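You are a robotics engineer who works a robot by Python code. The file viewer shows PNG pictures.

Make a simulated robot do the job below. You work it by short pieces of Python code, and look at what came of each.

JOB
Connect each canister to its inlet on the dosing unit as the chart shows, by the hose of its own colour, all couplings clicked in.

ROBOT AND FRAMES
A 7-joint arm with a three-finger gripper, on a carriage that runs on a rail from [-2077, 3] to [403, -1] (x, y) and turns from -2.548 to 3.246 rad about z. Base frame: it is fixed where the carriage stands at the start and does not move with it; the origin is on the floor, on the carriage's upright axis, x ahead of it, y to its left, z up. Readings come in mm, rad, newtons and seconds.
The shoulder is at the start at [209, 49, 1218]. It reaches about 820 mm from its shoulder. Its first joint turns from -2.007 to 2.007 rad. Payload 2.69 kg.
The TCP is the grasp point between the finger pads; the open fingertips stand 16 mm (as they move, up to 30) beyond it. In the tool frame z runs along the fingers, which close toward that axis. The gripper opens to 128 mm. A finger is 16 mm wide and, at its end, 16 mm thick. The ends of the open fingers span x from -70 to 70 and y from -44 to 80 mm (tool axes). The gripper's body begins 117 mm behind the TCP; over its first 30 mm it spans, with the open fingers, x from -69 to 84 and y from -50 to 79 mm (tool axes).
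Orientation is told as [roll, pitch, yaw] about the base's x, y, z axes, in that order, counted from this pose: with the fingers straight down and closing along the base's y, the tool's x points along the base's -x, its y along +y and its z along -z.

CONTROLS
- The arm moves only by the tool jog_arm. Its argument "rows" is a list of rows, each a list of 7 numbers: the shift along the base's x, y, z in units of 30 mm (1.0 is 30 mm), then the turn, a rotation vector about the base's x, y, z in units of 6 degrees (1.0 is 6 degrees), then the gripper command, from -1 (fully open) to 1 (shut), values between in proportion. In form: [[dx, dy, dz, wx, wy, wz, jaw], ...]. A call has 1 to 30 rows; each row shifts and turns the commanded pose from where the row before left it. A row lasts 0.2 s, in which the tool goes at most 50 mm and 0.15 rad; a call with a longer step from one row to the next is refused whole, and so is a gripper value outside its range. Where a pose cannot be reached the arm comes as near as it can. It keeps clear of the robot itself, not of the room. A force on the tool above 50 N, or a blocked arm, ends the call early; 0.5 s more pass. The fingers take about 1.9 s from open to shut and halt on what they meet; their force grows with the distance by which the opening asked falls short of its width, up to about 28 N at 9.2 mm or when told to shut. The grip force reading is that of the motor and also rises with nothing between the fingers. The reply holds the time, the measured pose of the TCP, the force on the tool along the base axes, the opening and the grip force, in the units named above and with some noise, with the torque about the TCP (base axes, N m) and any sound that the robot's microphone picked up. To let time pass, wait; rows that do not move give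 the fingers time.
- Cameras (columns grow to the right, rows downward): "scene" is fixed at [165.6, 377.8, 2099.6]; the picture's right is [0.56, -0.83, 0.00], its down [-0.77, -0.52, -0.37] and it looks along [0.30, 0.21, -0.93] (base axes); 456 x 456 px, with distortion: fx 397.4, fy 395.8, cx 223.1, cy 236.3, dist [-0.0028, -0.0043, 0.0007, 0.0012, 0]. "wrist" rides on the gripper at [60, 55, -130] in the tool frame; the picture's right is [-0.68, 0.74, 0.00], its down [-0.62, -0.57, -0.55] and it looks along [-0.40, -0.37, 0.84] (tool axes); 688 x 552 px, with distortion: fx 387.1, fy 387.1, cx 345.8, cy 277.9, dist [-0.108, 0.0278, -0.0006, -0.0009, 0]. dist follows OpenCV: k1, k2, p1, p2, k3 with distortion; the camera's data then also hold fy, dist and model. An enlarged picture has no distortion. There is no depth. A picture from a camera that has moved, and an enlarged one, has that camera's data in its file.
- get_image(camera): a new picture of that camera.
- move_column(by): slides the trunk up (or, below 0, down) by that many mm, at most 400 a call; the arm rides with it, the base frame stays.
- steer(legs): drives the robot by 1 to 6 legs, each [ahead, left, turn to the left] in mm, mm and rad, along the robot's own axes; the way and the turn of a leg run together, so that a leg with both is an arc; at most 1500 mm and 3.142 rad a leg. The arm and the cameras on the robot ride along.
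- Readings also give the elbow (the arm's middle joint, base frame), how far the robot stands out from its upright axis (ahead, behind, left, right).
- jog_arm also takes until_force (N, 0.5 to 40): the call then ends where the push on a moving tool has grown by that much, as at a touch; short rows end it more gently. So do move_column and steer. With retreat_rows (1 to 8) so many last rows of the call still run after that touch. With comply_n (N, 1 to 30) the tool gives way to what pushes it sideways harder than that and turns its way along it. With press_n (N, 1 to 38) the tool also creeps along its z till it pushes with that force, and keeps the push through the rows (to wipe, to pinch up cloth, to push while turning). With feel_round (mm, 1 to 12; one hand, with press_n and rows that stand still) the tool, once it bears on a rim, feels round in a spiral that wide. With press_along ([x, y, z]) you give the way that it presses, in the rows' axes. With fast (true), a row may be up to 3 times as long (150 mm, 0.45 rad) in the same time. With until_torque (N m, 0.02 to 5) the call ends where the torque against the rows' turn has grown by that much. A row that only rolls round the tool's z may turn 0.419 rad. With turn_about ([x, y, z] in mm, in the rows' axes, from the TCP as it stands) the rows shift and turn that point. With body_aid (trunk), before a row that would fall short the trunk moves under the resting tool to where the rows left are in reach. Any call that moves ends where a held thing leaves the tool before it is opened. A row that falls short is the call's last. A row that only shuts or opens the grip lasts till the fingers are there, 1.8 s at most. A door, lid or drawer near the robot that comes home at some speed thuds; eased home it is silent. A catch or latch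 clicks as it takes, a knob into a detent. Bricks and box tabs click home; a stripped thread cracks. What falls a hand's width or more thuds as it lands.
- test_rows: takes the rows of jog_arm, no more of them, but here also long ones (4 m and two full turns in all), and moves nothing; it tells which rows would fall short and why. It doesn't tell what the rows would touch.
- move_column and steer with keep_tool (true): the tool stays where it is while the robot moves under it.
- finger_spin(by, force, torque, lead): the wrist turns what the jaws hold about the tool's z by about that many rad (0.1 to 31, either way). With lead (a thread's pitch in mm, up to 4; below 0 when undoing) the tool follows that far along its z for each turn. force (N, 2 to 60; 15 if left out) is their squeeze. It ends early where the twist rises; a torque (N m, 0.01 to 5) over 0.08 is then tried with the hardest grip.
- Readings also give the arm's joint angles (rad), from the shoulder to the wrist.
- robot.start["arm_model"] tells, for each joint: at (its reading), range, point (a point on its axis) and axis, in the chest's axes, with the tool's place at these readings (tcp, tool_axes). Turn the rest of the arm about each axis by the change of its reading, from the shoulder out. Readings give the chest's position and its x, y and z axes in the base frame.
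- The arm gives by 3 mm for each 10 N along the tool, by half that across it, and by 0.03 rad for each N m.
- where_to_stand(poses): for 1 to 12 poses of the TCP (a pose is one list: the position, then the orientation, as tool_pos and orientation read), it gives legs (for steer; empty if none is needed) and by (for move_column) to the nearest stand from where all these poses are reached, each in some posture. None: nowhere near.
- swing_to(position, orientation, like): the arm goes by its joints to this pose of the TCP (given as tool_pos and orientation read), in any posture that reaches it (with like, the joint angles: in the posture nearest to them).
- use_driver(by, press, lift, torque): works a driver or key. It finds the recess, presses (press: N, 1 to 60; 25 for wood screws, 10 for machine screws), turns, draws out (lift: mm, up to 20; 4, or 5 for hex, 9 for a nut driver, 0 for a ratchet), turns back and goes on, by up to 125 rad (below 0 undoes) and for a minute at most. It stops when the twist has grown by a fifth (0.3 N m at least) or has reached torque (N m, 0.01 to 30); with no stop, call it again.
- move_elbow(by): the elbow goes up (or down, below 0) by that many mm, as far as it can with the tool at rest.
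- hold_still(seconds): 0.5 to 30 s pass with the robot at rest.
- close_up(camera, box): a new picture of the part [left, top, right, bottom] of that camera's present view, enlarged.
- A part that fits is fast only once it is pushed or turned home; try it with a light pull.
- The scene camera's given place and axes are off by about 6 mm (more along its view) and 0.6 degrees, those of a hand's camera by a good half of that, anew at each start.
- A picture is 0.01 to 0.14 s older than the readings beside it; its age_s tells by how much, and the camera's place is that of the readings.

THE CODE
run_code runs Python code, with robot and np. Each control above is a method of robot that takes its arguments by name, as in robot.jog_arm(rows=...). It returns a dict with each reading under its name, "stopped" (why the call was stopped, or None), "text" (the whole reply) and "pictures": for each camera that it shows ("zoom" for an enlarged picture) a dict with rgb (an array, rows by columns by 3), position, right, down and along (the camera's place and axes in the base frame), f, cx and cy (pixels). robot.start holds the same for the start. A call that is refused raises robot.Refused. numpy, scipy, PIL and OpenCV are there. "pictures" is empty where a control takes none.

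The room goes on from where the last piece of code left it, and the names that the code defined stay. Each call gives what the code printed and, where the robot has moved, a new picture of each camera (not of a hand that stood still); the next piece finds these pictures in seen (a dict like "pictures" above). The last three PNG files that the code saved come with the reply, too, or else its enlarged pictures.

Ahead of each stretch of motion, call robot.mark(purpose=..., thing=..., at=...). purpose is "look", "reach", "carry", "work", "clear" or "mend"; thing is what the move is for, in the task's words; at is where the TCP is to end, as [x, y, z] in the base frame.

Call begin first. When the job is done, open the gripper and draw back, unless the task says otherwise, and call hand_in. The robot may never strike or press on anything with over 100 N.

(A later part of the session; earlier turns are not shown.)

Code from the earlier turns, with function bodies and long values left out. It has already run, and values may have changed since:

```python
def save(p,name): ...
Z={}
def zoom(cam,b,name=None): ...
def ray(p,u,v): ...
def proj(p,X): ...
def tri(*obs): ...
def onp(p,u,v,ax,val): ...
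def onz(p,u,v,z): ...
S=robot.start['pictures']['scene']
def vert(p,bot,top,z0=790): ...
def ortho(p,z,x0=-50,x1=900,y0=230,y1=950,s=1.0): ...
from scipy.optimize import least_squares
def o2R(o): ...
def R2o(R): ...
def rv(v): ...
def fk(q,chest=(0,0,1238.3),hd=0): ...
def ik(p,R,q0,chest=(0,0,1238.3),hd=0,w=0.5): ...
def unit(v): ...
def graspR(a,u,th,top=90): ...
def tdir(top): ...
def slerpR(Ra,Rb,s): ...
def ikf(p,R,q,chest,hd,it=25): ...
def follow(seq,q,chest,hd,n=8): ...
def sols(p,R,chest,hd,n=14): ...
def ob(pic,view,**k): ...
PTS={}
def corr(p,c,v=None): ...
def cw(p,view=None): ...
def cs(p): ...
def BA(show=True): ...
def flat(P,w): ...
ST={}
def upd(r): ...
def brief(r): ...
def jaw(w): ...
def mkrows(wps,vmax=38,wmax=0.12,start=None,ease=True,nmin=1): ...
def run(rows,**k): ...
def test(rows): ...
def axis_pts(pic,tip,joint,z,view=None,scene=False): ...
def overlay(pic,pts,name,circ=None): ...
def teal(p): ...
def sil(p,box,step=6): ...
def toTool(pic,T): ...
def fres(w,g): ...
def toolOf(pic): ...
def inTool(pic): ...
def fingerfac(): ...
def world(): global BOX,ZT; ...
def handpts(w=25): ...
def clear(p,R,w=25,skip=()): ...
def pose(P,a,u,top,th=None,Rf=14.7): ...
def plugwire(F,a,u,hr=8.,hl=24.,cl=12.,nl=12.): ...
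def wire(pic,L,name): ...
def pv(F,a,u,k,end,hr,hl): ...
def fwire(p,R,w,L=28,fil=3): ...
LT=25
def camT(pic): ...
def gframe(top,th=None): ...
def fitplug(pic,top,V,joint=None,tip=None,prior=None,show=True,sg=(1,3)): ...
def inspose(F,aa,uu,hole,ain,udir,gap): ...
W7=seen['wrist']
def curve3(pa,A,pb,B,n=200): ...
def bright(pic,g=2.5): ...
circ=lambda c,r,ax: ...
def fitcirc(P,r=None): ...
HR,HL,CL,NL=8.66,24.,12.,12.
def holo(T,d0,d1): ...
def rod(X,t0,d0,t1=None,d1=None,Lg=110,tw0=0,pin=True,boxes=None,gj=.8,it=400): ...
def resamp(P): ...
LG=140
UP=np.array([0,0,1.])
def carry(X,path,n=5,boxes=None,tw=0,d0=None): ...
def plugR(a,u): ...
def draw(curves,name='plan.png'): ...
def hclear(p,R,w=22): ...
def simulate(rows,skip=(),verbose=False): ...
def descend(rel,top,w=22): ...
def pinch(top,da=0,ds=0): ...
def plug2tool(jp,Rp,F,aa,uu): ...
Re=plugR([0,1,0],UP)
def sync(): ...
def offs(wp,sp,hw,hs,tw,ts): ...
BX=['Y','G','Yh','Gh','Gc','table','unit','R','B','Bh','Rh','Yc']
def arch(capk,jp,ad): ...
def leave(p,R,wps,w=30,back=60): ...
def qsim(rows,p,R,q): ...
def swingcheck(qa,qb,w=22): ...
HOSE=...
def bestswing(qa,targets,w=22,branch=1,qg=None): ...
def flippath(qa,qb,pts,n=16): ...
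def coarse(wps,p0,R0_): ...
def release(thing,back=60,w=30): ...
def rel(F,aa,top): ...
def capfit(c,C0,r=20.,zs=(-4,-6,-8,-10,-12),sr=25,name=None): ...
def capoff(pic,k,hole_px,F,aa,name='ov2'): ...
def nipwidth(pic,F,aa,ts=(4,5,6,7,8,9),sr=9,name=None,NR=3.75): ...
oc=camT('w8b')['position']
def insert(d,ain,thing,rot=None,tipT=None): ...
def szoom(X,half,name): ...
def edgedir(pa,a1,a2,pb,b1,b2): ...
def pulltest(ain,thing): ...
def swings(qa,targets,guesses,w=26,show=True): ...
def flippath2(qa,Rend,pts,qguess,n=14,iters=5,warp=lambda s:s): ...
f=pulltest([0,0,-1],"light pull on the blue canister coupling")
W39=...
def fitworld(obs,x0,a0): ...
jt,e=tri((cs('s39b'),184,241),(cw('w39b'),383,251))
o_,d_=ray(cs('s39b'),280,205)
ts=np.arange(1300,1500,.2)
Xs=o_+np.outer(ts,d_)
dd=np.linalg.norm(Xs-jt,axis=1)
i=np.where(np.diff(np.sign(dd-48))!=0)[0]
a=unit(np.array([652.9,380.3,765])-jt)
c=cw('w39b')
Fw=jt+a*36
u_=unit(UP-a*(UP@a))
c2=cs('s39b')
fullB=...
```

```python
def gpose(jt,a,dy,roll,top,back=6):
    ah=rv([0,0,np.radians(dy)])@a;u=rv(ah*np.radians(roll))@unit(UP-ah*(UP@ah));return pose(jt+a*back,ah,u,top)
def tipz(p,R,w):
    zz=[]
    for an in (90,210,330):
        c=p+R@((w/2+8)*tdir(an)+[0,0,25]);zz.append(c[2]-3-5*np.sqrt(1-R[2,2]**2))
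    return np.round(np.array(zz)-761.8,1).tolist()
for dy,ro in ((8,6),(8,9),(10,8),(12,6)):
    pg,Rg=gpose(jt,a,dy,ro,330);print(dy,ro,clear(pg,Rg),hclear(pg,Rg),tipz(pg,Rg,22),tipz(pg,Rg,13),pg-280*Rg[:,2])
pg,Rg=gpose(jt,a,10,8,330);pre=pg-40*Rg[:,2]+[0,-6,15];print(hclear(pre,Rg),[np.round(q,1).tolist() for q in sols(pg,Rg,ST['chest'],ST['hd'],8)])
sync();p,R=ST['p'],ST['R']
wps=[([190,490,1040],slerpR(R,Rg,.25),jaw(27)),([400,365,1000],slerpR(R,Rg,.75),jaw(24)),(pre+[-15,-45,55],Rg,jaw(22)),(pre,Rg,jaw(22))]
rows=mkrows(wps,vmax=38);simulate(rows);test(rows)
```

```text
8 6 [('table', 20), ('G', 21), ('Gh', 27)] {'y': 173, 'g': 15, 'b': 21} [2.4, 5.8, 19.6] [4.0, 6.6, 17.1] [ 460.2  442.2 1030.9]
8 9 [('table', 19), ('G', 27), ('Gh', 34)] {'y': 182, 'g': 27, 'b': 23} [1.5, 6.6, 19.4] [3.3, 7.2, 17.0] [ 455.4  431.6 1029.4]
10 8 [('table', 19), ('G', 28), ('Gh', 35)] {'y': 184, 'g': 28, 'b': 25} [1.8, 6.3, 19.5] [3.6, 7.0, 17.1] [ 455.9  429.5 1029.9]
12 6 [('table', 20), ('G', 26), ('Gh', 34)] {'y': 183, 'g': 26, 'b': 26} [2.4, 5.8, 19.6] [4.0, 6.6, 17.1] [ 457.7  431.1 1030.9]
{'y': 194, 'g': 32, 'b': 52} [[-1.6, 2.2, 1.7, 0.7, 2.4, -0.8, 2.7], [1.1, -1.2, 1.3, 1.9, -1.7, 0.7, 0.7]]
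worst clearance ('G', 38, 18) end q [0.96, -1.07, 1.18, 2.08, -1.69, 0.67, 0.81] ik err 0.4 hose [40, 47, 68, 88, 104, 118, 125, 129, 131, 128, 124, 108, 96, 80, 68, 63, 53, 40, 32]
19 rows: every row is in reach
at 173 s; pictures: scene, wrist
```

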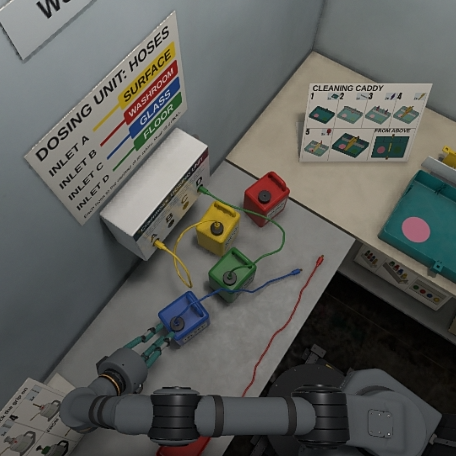

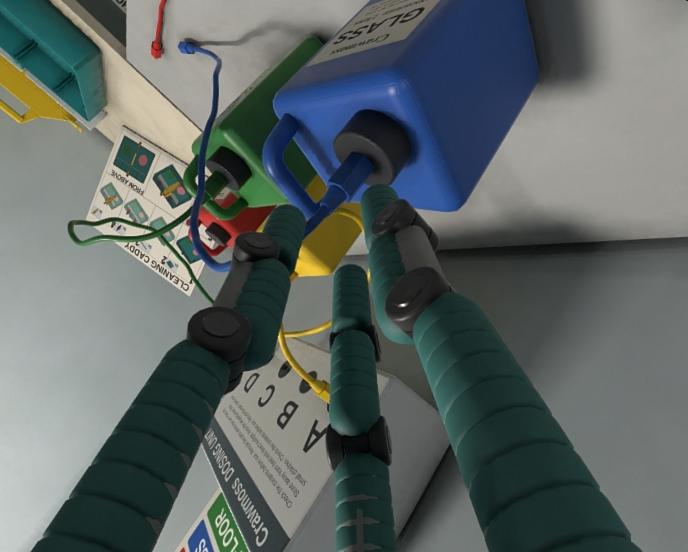

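```python
pg,Rg=gpose(jt,a,8,8,330);pre=pg-40*Rg[:,2]+[0,-3,12];jB,aB=jt.copy(),a.copy()
wps=[([190,490,1040],slerpR(R,Rg,.25),jaw(27)),([400,365,1000],slerpR(R,Rg,.75),jaw(24)),(pre+[-15,-45,55],Rg,jaw(22)),(pre,Rg,jaw(22))]
rows=mkrows(wps,vmax=38);simulate(rows)
robot.mark(purpose="reach",thing="blue hose, free coupling",at=[float(x) for x in pg])
run(rows)
zoom('wrist',[265,110,425,270],'w40');zoom('scene',[268,245,323,300],'s40')
wire(cw('w40'),plugwire(jt+a*36,a,UP,HR,HL,CL,NL),'ov');save(bright(Z['w40']),'w40.png');save(Z['s40'],'s40.png')
```

```text
worst clearance ('G', 31, 18) end q [0.91, -1.0, 1.19, 2.06, -1.66, 0.67, 0.8] ik err 0.4 hose [40, 47, 68, 89, 105, 119, 125, 130, 132, 129, 122, 105, 92, 75, 63, 57, 48, 33, 24]
t 177.0 p [587.9, 403.4, 843.4] o [-0.436, 0.416, 2.064] F [0.9, 0.3, -0.2] T [0.03, -0.01, 0.02] w 22.6 ff 0.1 q [1.01, -1.13, 1.18, 2.0, -1.53, 0.68, 0.66] cz 1233.8 STOP None ["joints allow a turn about the tool's z of: [3.142, -4.014]"]
at 177 s; pictures: scene, wrist, ov.png, w40.png, s40.png
```

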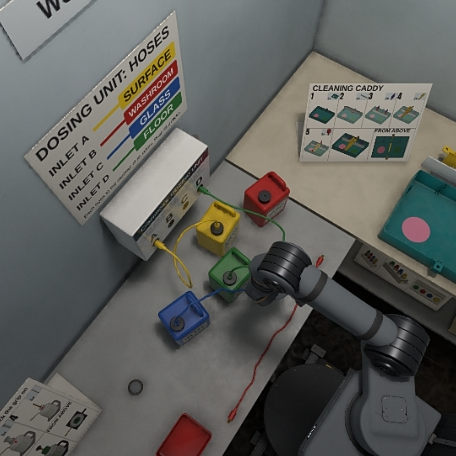

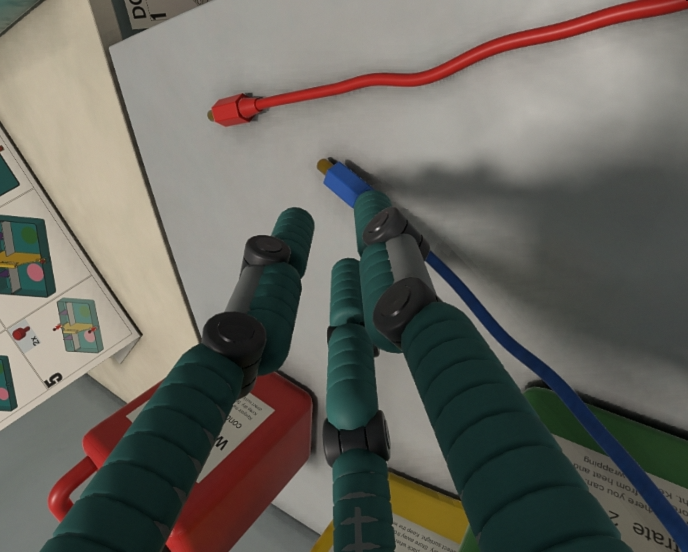

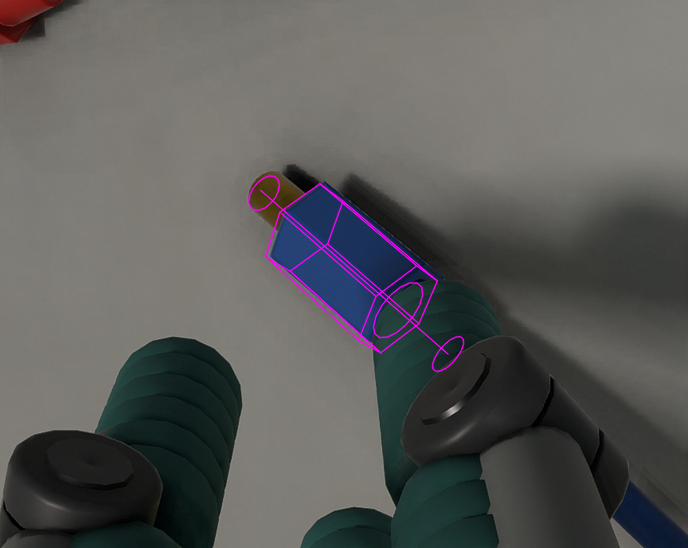

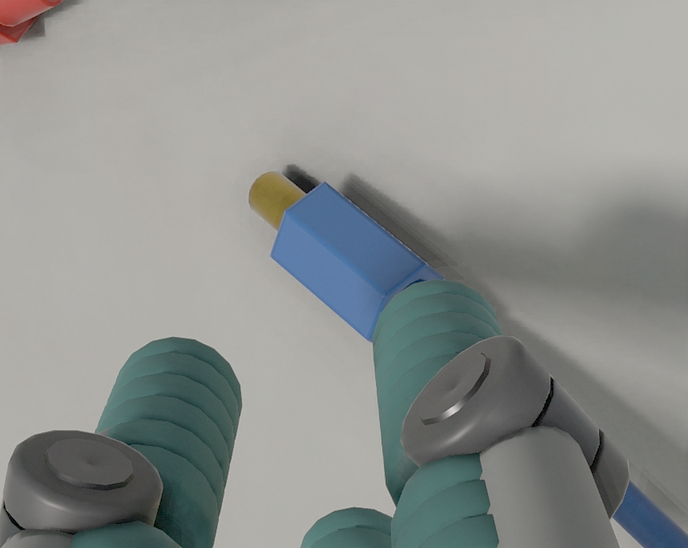

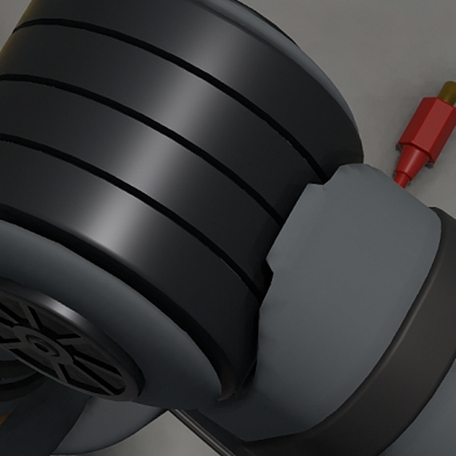

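```python
F,aa,uu=fitplug('w40',330,[(3,0,(325,181)),(2,0,(286,209)),(1,0,(270,256)),(3,1,(427,263)),(2,1,(386,292)),(1,1,(370,341))],tip=(266,190),show=False)
rl=rel(F,aa,330)
sync();p,R=ST['p'],ST['R'];G=np.stack([R@x for x in gframe(330)],1)
tgt=p+G@(rl-[.8,0,-.3]);print(tgt,pg,tipz(tgt,R,22))
tgt=.6*tgt+.4*(pg-G@[.3,0,-.3])
rows=mkrows([(tgt+G[:,2]*9,R,jaw(22)),(tgt,R,jaw(22))],vmax=10)
run(rows,until_force=3)
zoom('wrist',[265,140,425,300],'w41');save(bright(Z['w41']),'w41.png')
```

```text
cone pt rel. pinch (a,s,u) [ 23.8  -2.1 -38. ] tip [ 65.1  -6.8 -37.2] yaw,pitch [-6.5  1. ] roll 5.5 res 1.1
[603.9 399.9 802. ] [609.5 401.3 797.5] [6.4, 10.7, 24.0]
t 179.5 p [604.6, 400.6, 801.8] o [-0.438, 0.413, 2.063] F [-0.1, 0.7, -0.5] T [0.03, -0.02, -0.03] w 22.6 ff 0.1 q [1.06, -1.13, 1.33, 1.87, -1.61, 0.68, 0.7] cz 1233.8 STOP None ["joints allow a turn about the tool's z of: [3.142, -4.014]"]
at 179 s; pictures: scene, wrist, w41.png
```

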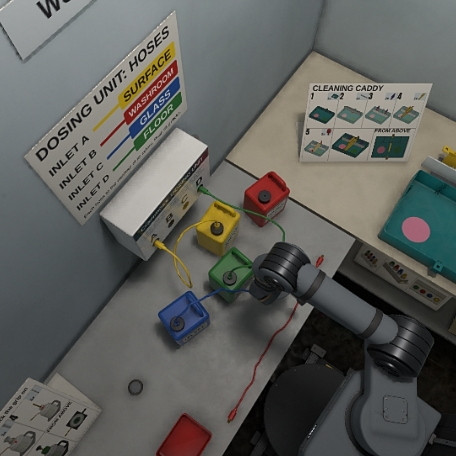

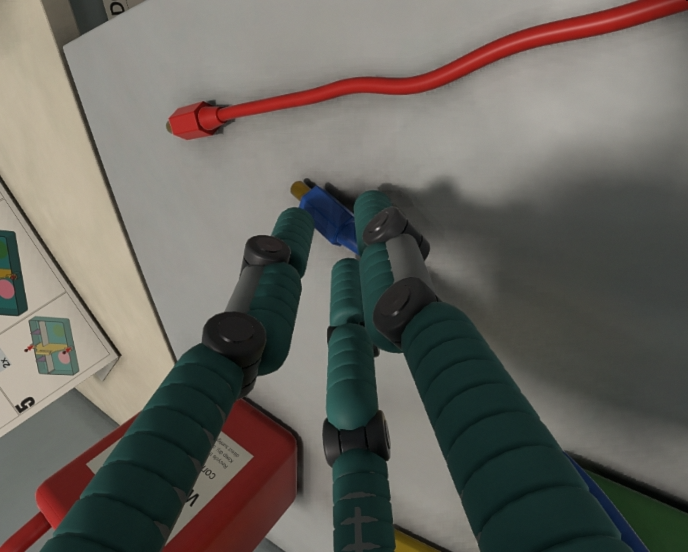

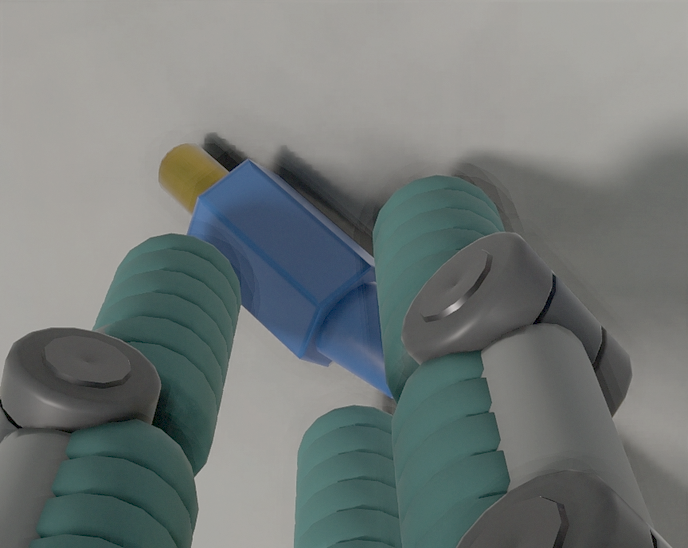

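```python
V=[(3,0,(249,158)),(2,0,(199,195)),(3,1,(375,265)),(2,1,(321,308)),(1,1,(301,358)),(0,1,(328,367))]
F,aa,uu=fitplug('w41',330,V,tip=(180,169),show=True)
p,R=toolOf(Z['w41']);print(p,ST['r']['tool_pos'])
Fw,aw,uw=fitworld([(cw('w41'),V,None,(180,169)),(cw('w40'),[(3,0,(325,181)),(2,0,(286,209)),(1,0,(270,256)),(3,1,(427,263)),(2,1,(386,292)),(1,1,(370,341))],None,(266,190)),(cs('s39b'),[],(184,241),(280,205))],jt+a*36,a)
print(Fw,aw.round(3).tolist(),'rel',rel(R.T@(Fw-p),R.T@aw,330),'cone z',(Fw-aw*29.5)[2],'size-based',p+R@F)
```

```text
cone pt rel. pinch (a,s,u) [ 1.6 -0.2 -1.6] tip [42.7 -5.5  0.2] yaw,pitch [-7.3  2.5] roll 5.3 res 2.1
[605.5 401.  800.1] [604.6, 400.6, 801.8]
[-0.3  0.9 -0.1  0.6 -4.5 -0.2 -1.4 -3.1 -2.  -1.2 -0.1 -0.4 -2.8 -5.6  2.6  1.4  2.1  2.1  3.1  0.3  1.4  0.7  2.4  2.5  0.  -1.6 -0.3 -0.2 -1.1  6.5 -0.6
  2.3]
[641.  386.  767.8] [0.851, -0.5, -0.162] rel [ 2.6  0.3 -2.5] cone z 772.5625966018199 size-based [640.  385.8 768.8]
at 179 s; pictures: ov.png
```

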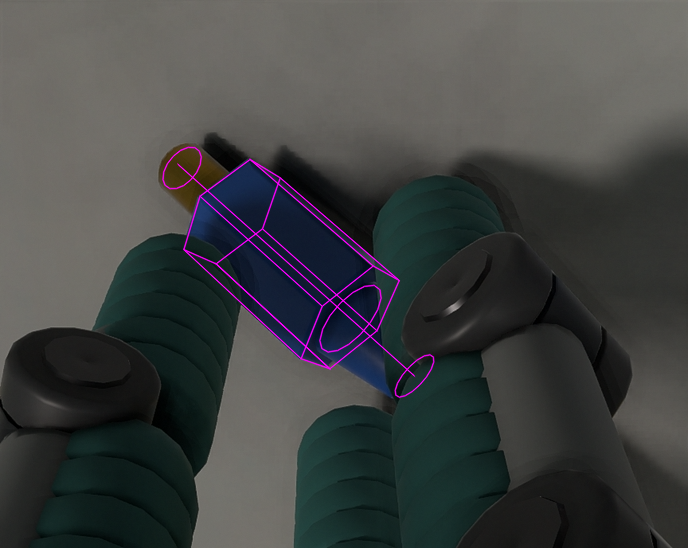

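```python
def pinch(top,da=0,ds=0,du=-1.4):
    R=ST['R'];a0,s0,u0=[R@x for x in gframe(top)];d=(a0*da+s0*ds)/30
    return run([[*(d+u0*du*.2/30),0,0,0,jaw(19)],[*(u0*du*.4/30),0,0,0,jaw(15)],[*(u0*du*.4/30),0,0,0,jaw(11)],[0,0,0,0,0,0,1.0]])
pinch(330,1.0,0,-2.2)
zoom('wrist',[265,150,385,270],'w42');save(bright(Z['w42']),'w42.png')
XB,_=rod(fullB,UP,None,aB,Lg=LG,it=1500,boxes=BX)
path=[(jB,plugR(aB,UP)),(jB+[-8,-15,60],plugR(aB,UP)),(np.array([585,375,1000.]),plugR([1,-.2,0],UP)),(np.array([560,440,1150.]),plugR([1,.7,0],UP)),(np.array([532,590,1135.]),plugR([.2,1,0],UP)),(PTS['C']+[0,-85,14],Re),(PTS['C']+[0,-58,0],Re)]
o=carry(XB,path,3,boxes=BX);print([round(np.degrees(x[1])) for x in o])
print([round(float(np.linalg.norm(x[0][:,None]-HOSE['g'][None],axis=2).min())) for x in o])
draw([(HOSE['g'],'green'),(HOSE['y'],'gold')]+[(x[0],c) for x,c in zip(o,['gray','pink','red','purple','cyan','blue'])])
```

```text
t 180.8 p [605.7, 401.2, 797.4] o [-0.436, 0.413, 2.063] F [0.4, -0.3, 0.4] T [-0.02, 0.03, 0.0] w 14.0 ff 27.7 q [1.06, -1.13, 1.34, 1.87, -1.61, 0.68, 0.7] cz 1233.8 STOP None ["joints allow a turn about the tool's z of: [3.142, -4.014]"]
[22, 68, -41, -24, -41, -42]
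[23, 4, 98, 55, 27, 36]
at 181 s; pictures: scene, wrist, w42.png, plan.png
```

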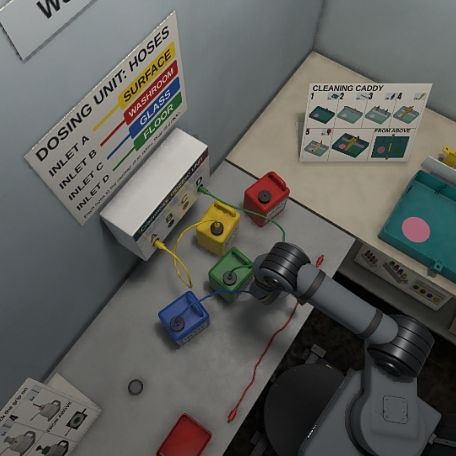

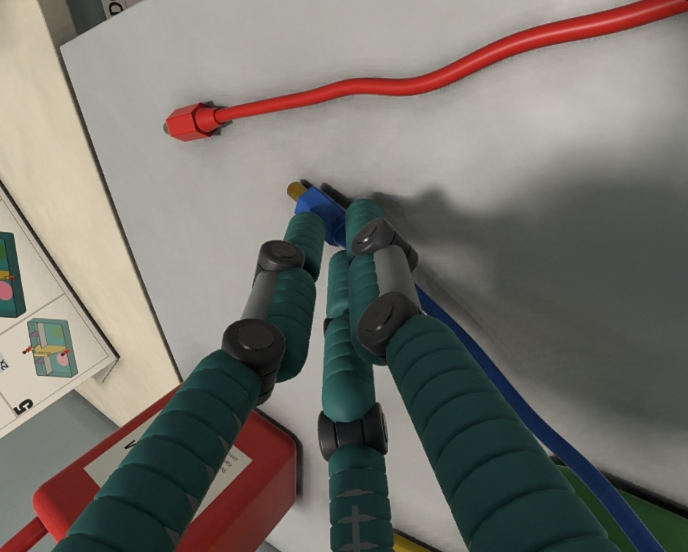

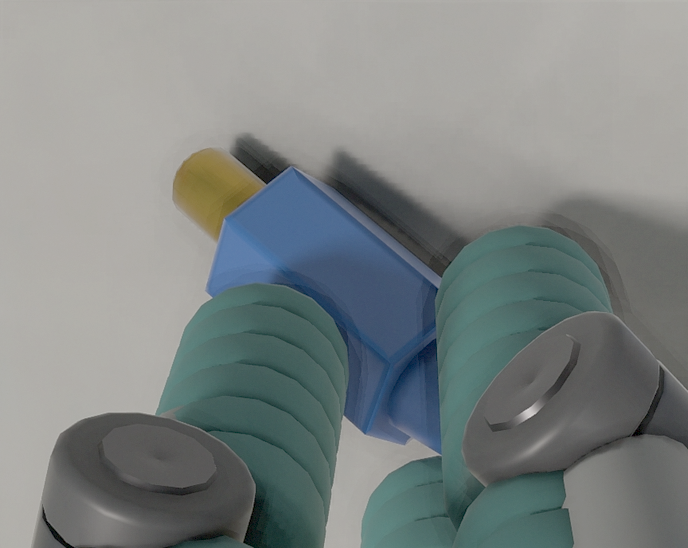

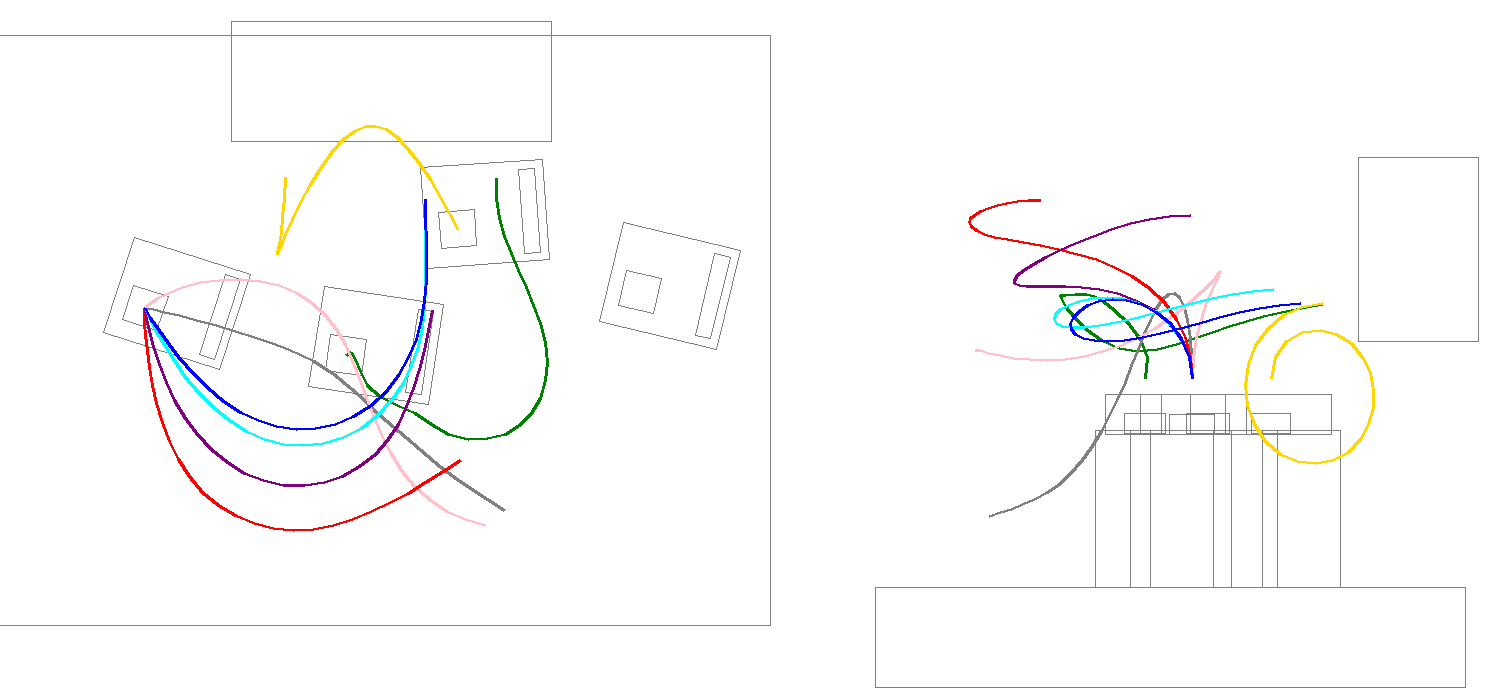

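```python
F,aa,uu=fitplug('w42',330,[(3,0,(293,165)),(2,0,(223,217)),(1,0,(206,290)),(2,1,(391,366)),(1,1,(364,433)),(0,1,(403,445))],tip=(204,185),prior=True,show=False)
F=oc+(F-oc)*1.004
sync();Rp0=ST['R']@plugR(aa,uu)
path=[(jB,plugR(aB,UP)),(jB+[-3,-12,45],plugR([1,-.4,-.15],UP)),(np.array([605,375,920.]),plugR([1,.3,0],UP)),(np.array([590,395,1060.]),plugR([1,.65,0],UP)),(np.array([560,470,1150.]),plugR([.8,1,0],UP)),(np.array([532,600,1130.]),plugR([.15,1,0],UP)),(PTS['C']+[0,-85,14],Re),(PTS['C']+[0,-58,0],Re)]
o=carry(XB,path,3,boxes=BX);print([round(np.degrees(x[1])) for x in o])
print([round(float(np.linalg.norm(x[0][:,None]-HOSE['g'][None],axis=2).min())) for x in o])
draw([(HOSE['g'],'green'),(HOSE['y'],'gold')]+[(x[0],c) for x,c in zip(o,['gray','pink','orange','red','purple','cyan','blue'])])
HOSE.pop('b',None)
wps=[(*plug2tool(*x,F,aa,uu),1.) for x in path[1:]];wps[0]=(ST['p']+[-3,-12,45],ST['R'],1.)
rows=mkrows(wps,vmax=33,wmax=.11);simulate(rows);t=test(rows)
```

```text
cone pt rel. pinch (a,s,u) [ 1.8 -0.3  0.3] tip [43.  -4.9  1.9] yaw,pitch [-6.4  2.2] roll 6.3 res 3.7
[-4, -72, -52, -27, -24, -40, -42]
[55, 150, 67, 94, 48, 29, 36]
worst clearance ('G', 30, 0) end q [0.95, -0.69, 0.7, 1.75, -1.54, -0.43, -1.12] ik err 0.4 hose [26, 29, 40, 49, 57, 66, 73, 79, 83, 89, 90, 76, 61, 47, 45, 56, 75, 85, 87, 93, 101, 111, 118, 97, 73, 43, 24, 17]
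28 rows: every row is in reach
at 181 s; pictures: scene, wrist, plan.png
```

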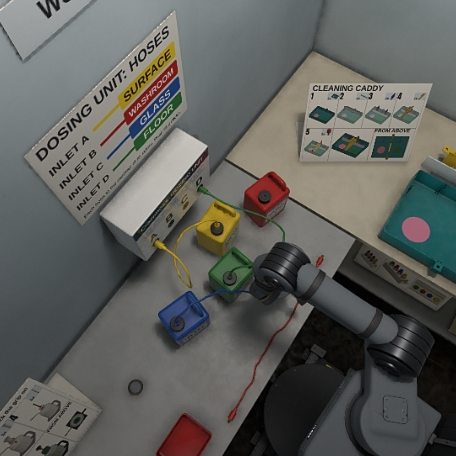

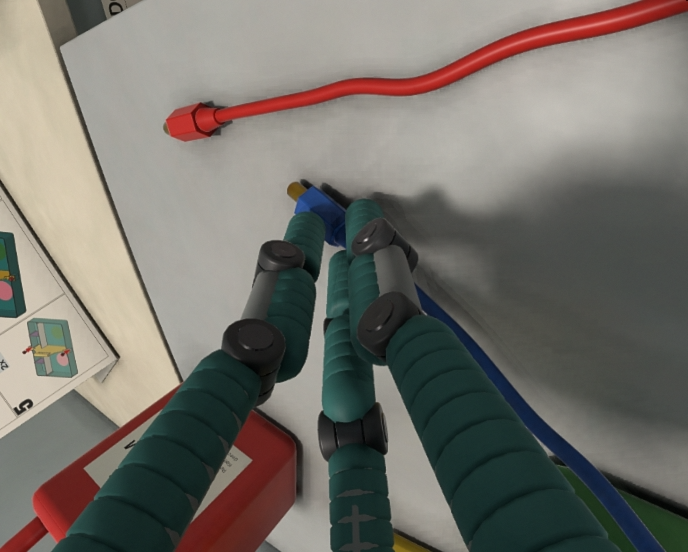

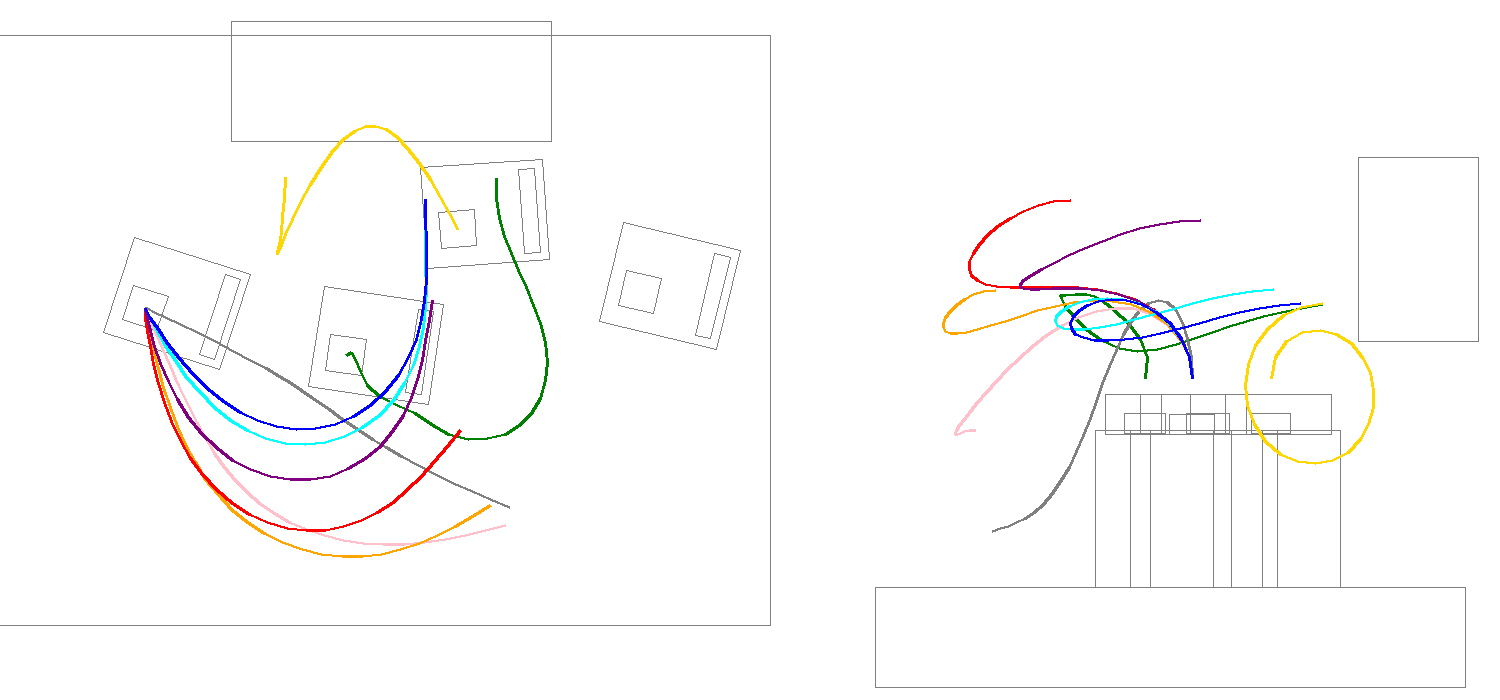

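```python
robot.mark(purpose="carry",thing="blue hose, free coupling to inlet C",at=[float(x) for x in wps[-1][0]])
run(rows)
zoom('wrist',[245,140,345,220],'w43');szoom(PTS['C']+[0,-15,0],20,'s43');save(bright(Z['w43']),'w43.png');save(bright(Z['s43']),'s43.png')
```

```text
t 187.1 p [527.6, 692.2, 1068.8] o [-0.533, 0.556, -2.186] F [-0.6, 0.6, 0.2] T [0.0, -0.01, -0.02] w 13.9 ff 27.5 q [0.95, -0.69, 0.7, 1.76, -1.49, -0.42, -1.17] cz 1236.3 STOP None ["joints allow a turn about the tool's z of: [4.189, -3.316]"]
at 187 s; pictures: scene, wrist, w43.png, s43.png
```

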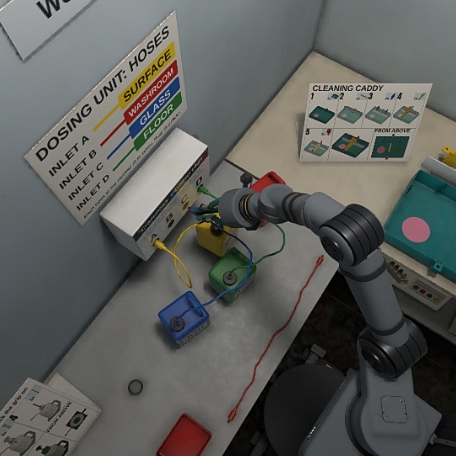

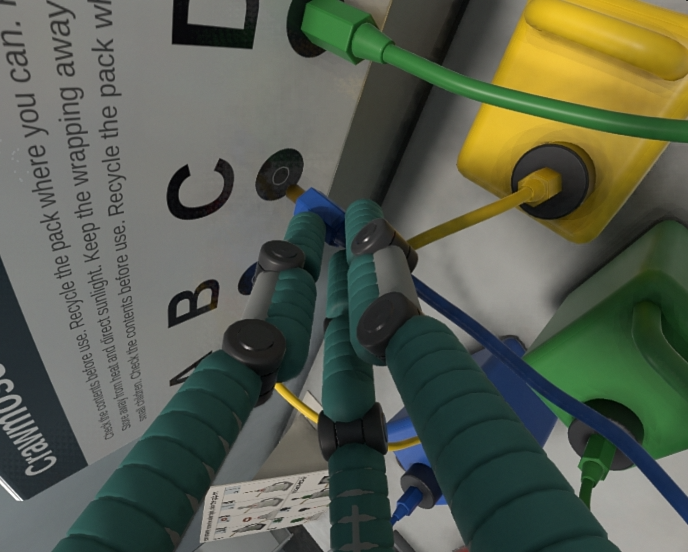

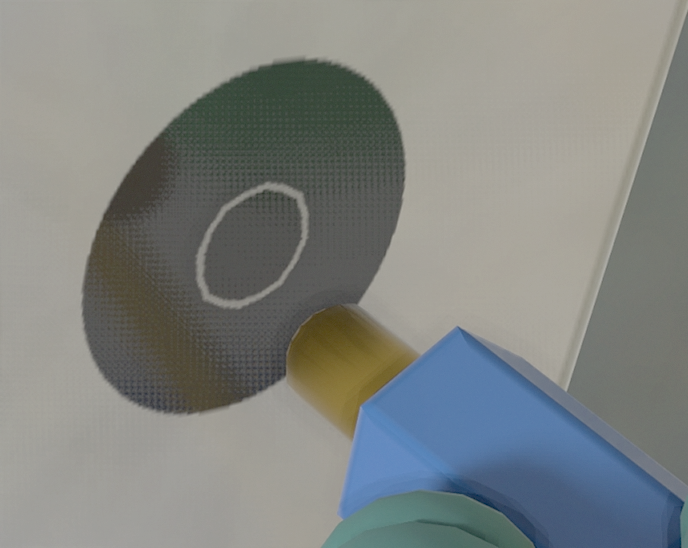

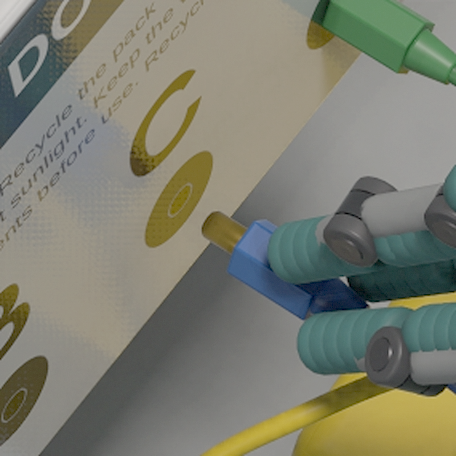

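```python
d=offs('w43','s43',(252,245.5),(179.5,201),(328,351),(210.5,225))
ax=edgedir(cw('w43'),(460,328),(682,505),cs('s43'),(227,272),(303,318));ax*=np.sign(ax[1]);print(ax.round(3).tolist())
F,aa,uu=fitplug('w43',330,[(3,0,(459,326)),(2,0,(361,406)),(1,0,(338,515))],tip=(328,351),prior=True)
p,R=toolOf(Z['w43']);print('model tip',p+R@(F+aa*NL),(R@aa).round(3).tolist())
```

```text
hole [ 524.9  758.3 1045.5] [0.2 0.2] tip [ 523.4  747.1 1047.1] [0.2 0.2] hole-tip [ 1.5 11.3 -1.6]
[-0.029, 1.0, -0.005]
cone pt rel. pinch (a,s,u) [ 1.2 -1.2  1.9] tip [42.6 -3.7  2.3] yaw,pitch [-3.4  0.6] roll 7.3 res 1.3
model tip [ 523.5  746.7 1047.3] [-0.045, 0.999, -0.021]
at 187 s; pictures: ov.png
```

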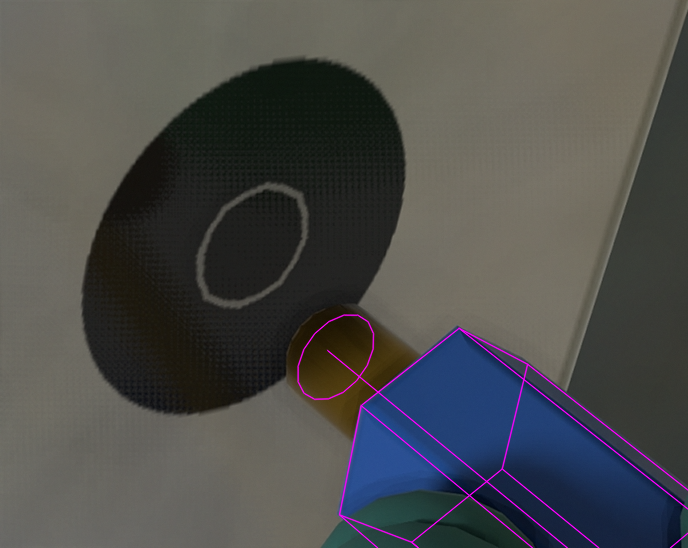

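```python
r=insert(np.array([1.5,11.3,-1.6]),[0,1,0],"push blue hose coupling into inlet C",[.005,0,-.028],F+aa*NL)
zoom('wrist',[245,140,345,220],'w44');save(bright(Z['w44']),'w44.png')
```

```text
t 189.7 p [527.7, 710.1, 1066.8] o [-0.533, 0.555, -2.212] F [0.4, -0.1, 0.3] T [-0.02, -0.01, 0.0] w 13.9 ff 27.4 q [0.89, -0.63, 0.72, 1.72, -1.54, -0.4, -1.11] cz 1236.3 STOP stopped in row 9: the force on the tool changed by as much as was asked; the commanded pose now lies on the row's line, as far along as the tool got ["joints allow a turn about the tool's z of: [4.189, -3.491]", "stopped in row 9: the force on the tool changed by as much as was asked; the commanded pose now lies on the row's line, as far along as the tool got"]
depth 5.6
t 191.6 p [526.3, 716.5, 1069.1] o [-0.531, 0.553, -2.206] F [0.1, -10.4, 0.4] T [-0.22, -0.01, 0.01] w 13.9 ff 27.7 q [0.85, -0.59, 0.73, 1.69, -1.6, -0.41, -1.05] cz 1235.6 STOP None ["joints allow a turn about the tool's z of: [4.189, -3.491]", 'heard: snap']
depth 11.9
at 192 s; pictures: scene, wrist, w44.png
```

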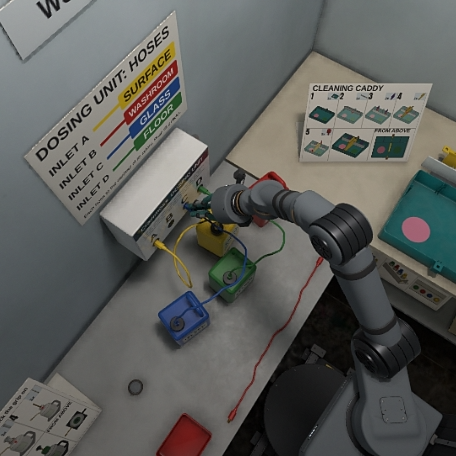

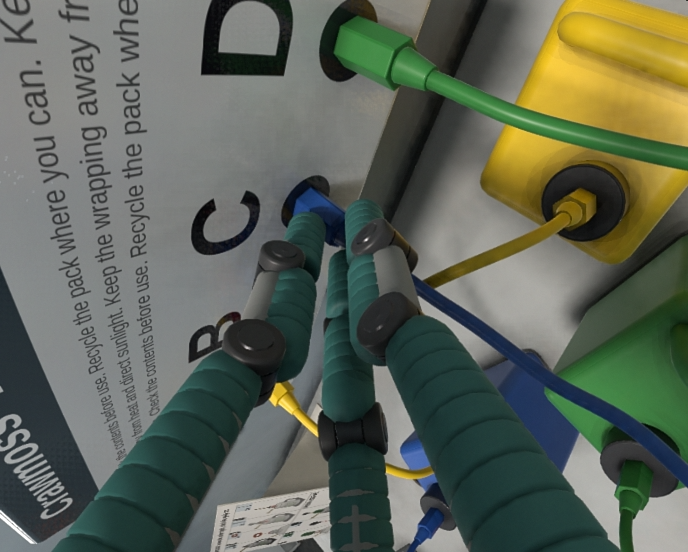

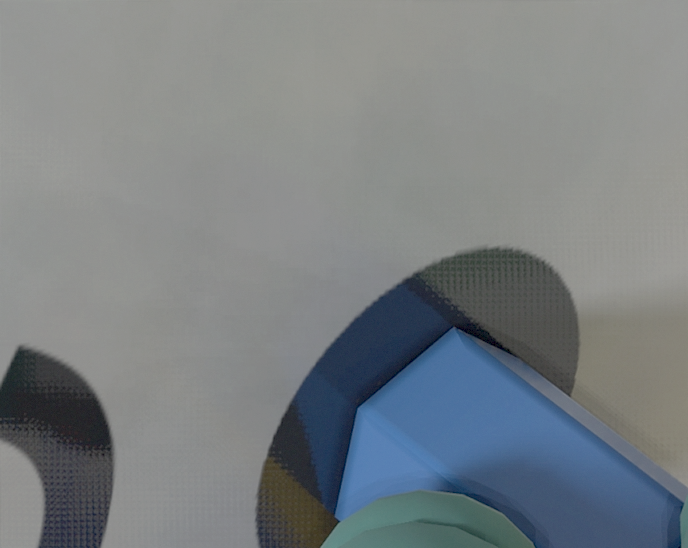

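```python
f=pulltest([0,1,0],"light pull on the inlet C coupling");print(f)
if f>1.2:
    release("inlet C coupling")
    W45=robot.get_image(camera='wrist')['pictures']['wrist'];zoom('scene',[140,160,320,340],'s45')
print('card',tri((cs(S),298,162),(cw(W7),259,100)),tri((cs(S),308,83),(cw(W7),193,247)),tri((cs(S),409,163),(cw(W7),37,0)))
print('caddy',[onz(cs(S),*q,830) for q in [(379,235),(419,170)]])
```

```text
t 192.9 p [526.1, 716.3, 1069.0] o [-0.533, 0.559, -2.212] F [0.0, -0.7, -0.7] T [-0.06, 0.02, -0.09] w 13.9 ff 27.8 q [0.87, -0.62, 0.73, 1.7, -1.55, -0.4, -1.1] cz 1234.8 STOP None ['mean force: [1.45, -1.94, -0.36]', "joints allow a turn about the tool's z of: [4.189, -3.491]"]
t 193.8 p [526.0, 716.2, 1068.9] o [-0.537, 0.566, -2.215] F [1.8, 5.1, -0.2] T [0.08, -0.05, -0.08] w 13.9 ff 27.4 q [0.89, -0.64, 0.73, 1.7, -1.52, -0.4, -1.12] cz 1235.7 STOP None ['mean force: [1.71, 4.4, -0.78]', "joints allow a turn about the tool's z of: [4.189, -3.491]"]
4.4
t 196.9 p [536.3, 672.0, 1111.0] o [-0.533, 0.555, -2.206] F [-0.5, 0.5, -0.3] T [-0.03, -0.02, 0.01] w 30.1 ff 0.0 q [0.9, -0.59, 0.54, 1.86, -1.66, -0.45, -0.99] cz 1235.8 STOP None ["joints allow a turn about the tool's z of: [4.014, -3.142]"]
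card (array([1022.9,  613.6,  763.6]), array([3.3, 3.3])) (array([1146.4,  701.6, 1024.2]), array([2.7, 2.7])) (array([1229.5,  273.2,  808. ]), array([8.5, 8.5]))
caddy [array([887. , 227.2, 830. ]), array([1203.2,  223.9,  830. ])]
at 197 s; pictures: scene, wrist, s45.png
```

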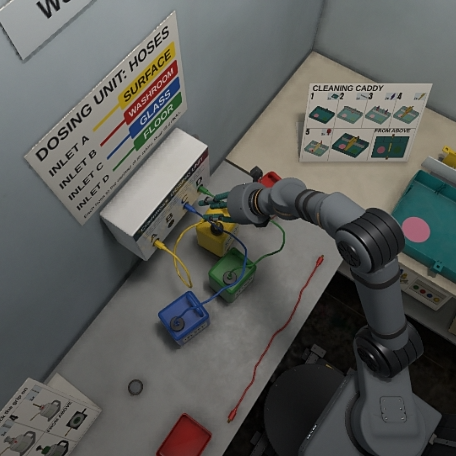

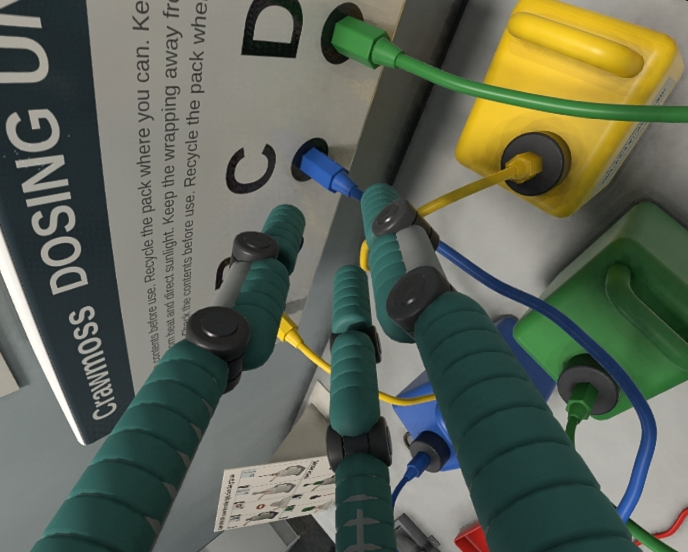

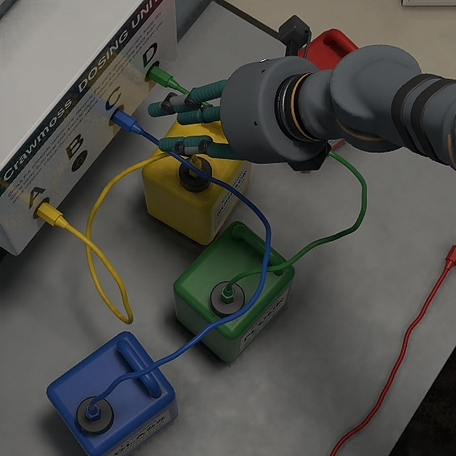

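```python
HOSE['b']=resamp([(245,592,972),(262,570,1020),(300,535,1045),(370,495,1045),(440,490,1050),(490,520,1045),(522,580,1030),(528,660,1040),(526,722,1046)])[0]
curve3(cw(W45),[(440,245),(500,288),(560,315),(610,360),(648,420),(635,490)],cs('s45'),[(140,132),(160,148),(215,180),(245,202),(264,225),(268,250),(263,280),(248,305),(215,325),(175,352),(150,368),(120,378),(95,402)])
jr,ar,L=axis_pts('endsR',(346,271),(310,336),769.3,scene=True);print(jr,ar.round(3).tolist(),L)
ch0=ST['chest'].copy();ST['chest']=ch0+[90,0,0]
for top in (330,90):
    a0,s0,u0=gframe(top);Fq=np.array([0,0,LT])-7.3*tdir(top)+a0*30.5
    pg,Rg=pose(jr+ar*6.3,ar,UP,top);pc,Rc=inspose(Fq,a0,u0,PTS['capR'],[0,0,-1],[.72,-.69,0],10)
    w2=[(pg+[15,0,50],Rg,1.),([840,345,920],slerpR(Rg,Rc,.15),1.),([925,350,1000],slerpR(Rg,Rc,.45),1.),([850,470,1035],slerpR(Rg,Rc,.85),1.),(pc+[5,-12,16],Rc,1.),(pc,Rc,1.)]
    print(top,pc,clear(pc-[0,0,22],Rc,13),hclear(pc-[0,0,22],Rc,13),'cap sols',[np.round(q,1).tolist() for q in sols(pc,Rc,ST['chest'],ST['hd'],8)])
    for q in sols(pg,Rg,ST['chest'],ST['hd'],10):
        print(' pick',np.round(q,2).tolist());qsim(mkrows(w2,start=(pg,Rg,1.)),pg,Rg,q)
ST['chest']=ch0
```

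```text
(440, 245) [(24, array([ 525.3,  665.6, 1036.1]))]
(500, 288) [(39, array([ 526.9,  628.3, 1036.5]))]
(560, 315) [(51, array([ 529.2,  600.1, 1026.5])), (153, array([386.9, 584.2, 761.5]))]
(610, 360) [(63, array([ 525.7,  570.8, 1025. ])), (123, array([442.6, 537.5, 874.6]))]
(648, 420) [(79, array([ 509.2,  537.7, 1018. ])), (99, array([479.5, 518.8, 969.9]))]
(635, 490) [(84, array([ 492.2,  525.6, 1043.2])), (88, array([ 486. ,  521.7, 1035.6]))]
[692.3 344.6 769.3] [0.998, 0.056, 0.0] 46.94250409106036
330 [ 755.7  592.5 1000.5] [('Rh', 16), ('Rc', 26), ('R', 37)] {'y': 178, 'g': 86, 'b': 203} cap sols [[0.9, -0.1, 1.2, 1.1, -1.9, -1.4, 1.9], [1.1, -0.3, 1.2, 1.1, 0.5, 1.4, -2.0]]
 pick [1.25, -1.57, 1.49, 2.0, 1.64, -0.89, -1.88]
end q [1.05, -0.28, 1.18, 1.05, 0.5, 1.38, -1.99] err 467.6 max step 1.8
 pick [1.29, -1.61, 1.48, 1.98, -1.95, 0.88, 0.76]
end q [1.03, -0.25, 1.18, 1.06, 0.5, 1.38, -2.0] err 0.5 max step 1.24
90 [ 755.7  592.5 1000.5] [('Rh', 16), ('Rc', 26), ('R', 37)] {'y': 178, 'g': 86, 'b': 203} cap sols [[1.1, -0.4, 1.2, 1.0, -1.9, -1.4, -0.1], [0.4, 0.6, 1.2, 0.9, 0.3, 1.6, 2.1]]
 pick [-1.7, 2.35, 1.53, 1.38, 1.21, -0.72, 1.47]
end q [-0.83, 1.19, 1.0, 0.03, 2.86, -2.86, 1.74] err 855.0 max step 1.25
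 pick [1.45, -1.76, 1.47, 1.89, -1.84, 0.88, -1.48]
end q [1.49, -0.84, 1.64, 0.03, 0.25, 1.78, -3.0] err 326.4 max step 1.02
at 197 s; pictures: none, as the robot has not moved
```

```python
top=330;pg,Rg=pose(jr+ar*6.3,ar,UP,top);pre=pg-48*Rg[:,2]+[0,0,10]
print([ (clear(ST['p']+[dx,0,0],ST['R'],30)[0],hclear(ST['p']+[dx,0,0],ST['R'],30)) for dx in (0,30,60,90)])
hd=ST['hd'];dx=88
robot.mark(purpose="reach",thing="red hose, right coupling",at=[float(x) for x in pg])
r=brief(robot.steer(legs=[[dx*np.cos(hd),-dx*np.sin(hd),0]]));print(r['robot x, y, heading'],r['chest position'])
sync();p,R=ST['p'],ST['R']
a0,s0,u0=gframe(top);Fq=np.array([0,0,LT])-7.3*tdir(top)+a0*30.5
def pitchyaw(pit,yw): return rv([0,0,np.radians(yw)])@rv([0,np.radians(pit),0])@plugR([1,0,0],UP)
YW=-50
def redcarry(F,aa,uu):
    path=[(jr+[20,0,45],pitchyaw(0,2)),(np.array([840,345,900.]),pitchyaw(18,0)),(np.array([925,352,985.]),pitchyaw(50,-8)),(np.array([840,480,1020.]),pitchyaw(82,-35)),(PTS['capR']+[4,-10,74],pitchyaw(90,YW)),(PTS['capR']+[0,0,58],pitchyaw(90,YW))]
    return [(*plug2tool(*x,F,aa,uu),1.) for x in path]
w2=redcarry(Fq,a0,u0);print(clear(w2[-1][0]-[0,0,22],w2[-1][1],13))
wps=[([690,560,1125],slerpR(R,Rg,.3),jaw(27)),([715,400,1040],slerpR(R,Rg,.8),jaw(24)),(pre+[10,0,70],Rg,jaw(22)),(pre,Rg,jaw(22))]
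rows=mkrows(wps,vmax=38);simulate(rows)
q=qsim(rows+coarse([(pg,Rg,0)],pre,Rg),p,R,ST['q']);qsim(mkrows(w2,start=(pg,Rg,1.)),pg,Rg,q)
print(len(rows),robot.test_rows(rows=rows+coarse([(pg,Rg,0)]+w2,pre,Rg))['text'])
```

```text
[(('unit', 58), {'y': 60, 'g': 53, 'b': 36}), (('unit', 58), {'y': 65, 'g': 37, 'b': 37}), (('unit', 58), {'y': 71, 'g': 37, 'b': 53}), (('unit', 58), {'y': 86, 'g': 40, 'b': 77})]
t 198.4 p [623.5, 673.4, 1111.0] o [-0.536, 0.558, -2.209] F [1.0, 0.1, 0.2] T [-0.01, 0.01, -0.03] w 30.1 ff 0.0 q [0.91, -0.6, 0.54, 1.86, -1.65, -0.45, -1.01] cz 1235.3 STOP None []
[395.3, 0.8, 1.508] [396.0, 0.3, 1235.3]
[('Rh', 19), ('Rc', 25), ('R', 37)]
worst clearance ('table', 59, 18) end q [1.58, -1.98, 1.32, 1.92, -1.62, 0.87, 0.43] ik err 0.3 hose [45, 57, 70, 81, 89, 94, 89, 78, 70, 68, 65, 66, 67, 68, 71, 75, 85, 97, 102]
end q [1.6, -1.89, 1.47, 1.8, -1.77, 0.88, 0.47] err 0.3 max step 0.49
end q [0.82, 0.03, 1.08, 1.3, 0.61, 1.26, -2.06] err 0.3 max step 0.88
19 every row is in reach
at 198 s; pictures: scene, wrist
```

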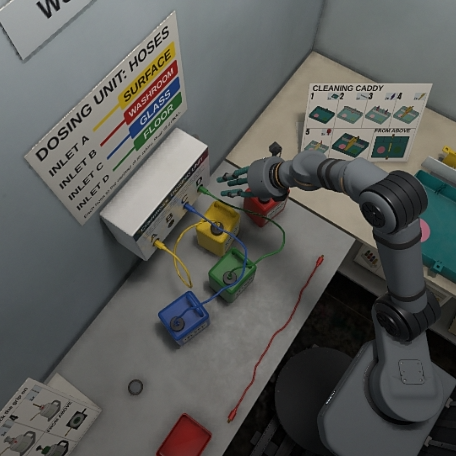

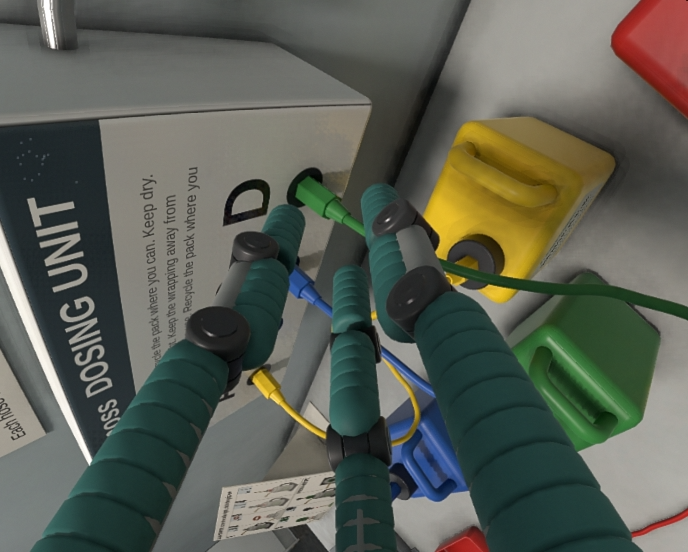

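```python
run(rows)
zoom('wrist',[265,110,425,270],'w46')
wire(cw('w46'),plugwire(jr+ar*36,ar,UP,HR,HL,CL,NL),'ov');save(bright(Z['w46']),'w46.png')
```

```text
t 203.5 p [652.8, 340.3, 838.6] o [-0.447, 0.652, 2.526] F [-0.2, -0.1, -0.1] T [-0.03, 0.01, 0.03] w 22.8 ff 0.1 q [1.49, -1.91, 1.32, 1.97, -1.65, 0.86, 0.5] cz 1235.7 STOP None ["joints allow a turn about the tool's z of: [0.873, -4.189]"]
at 204 s; pictures: scene, wrist, ov.png, w46.png
```

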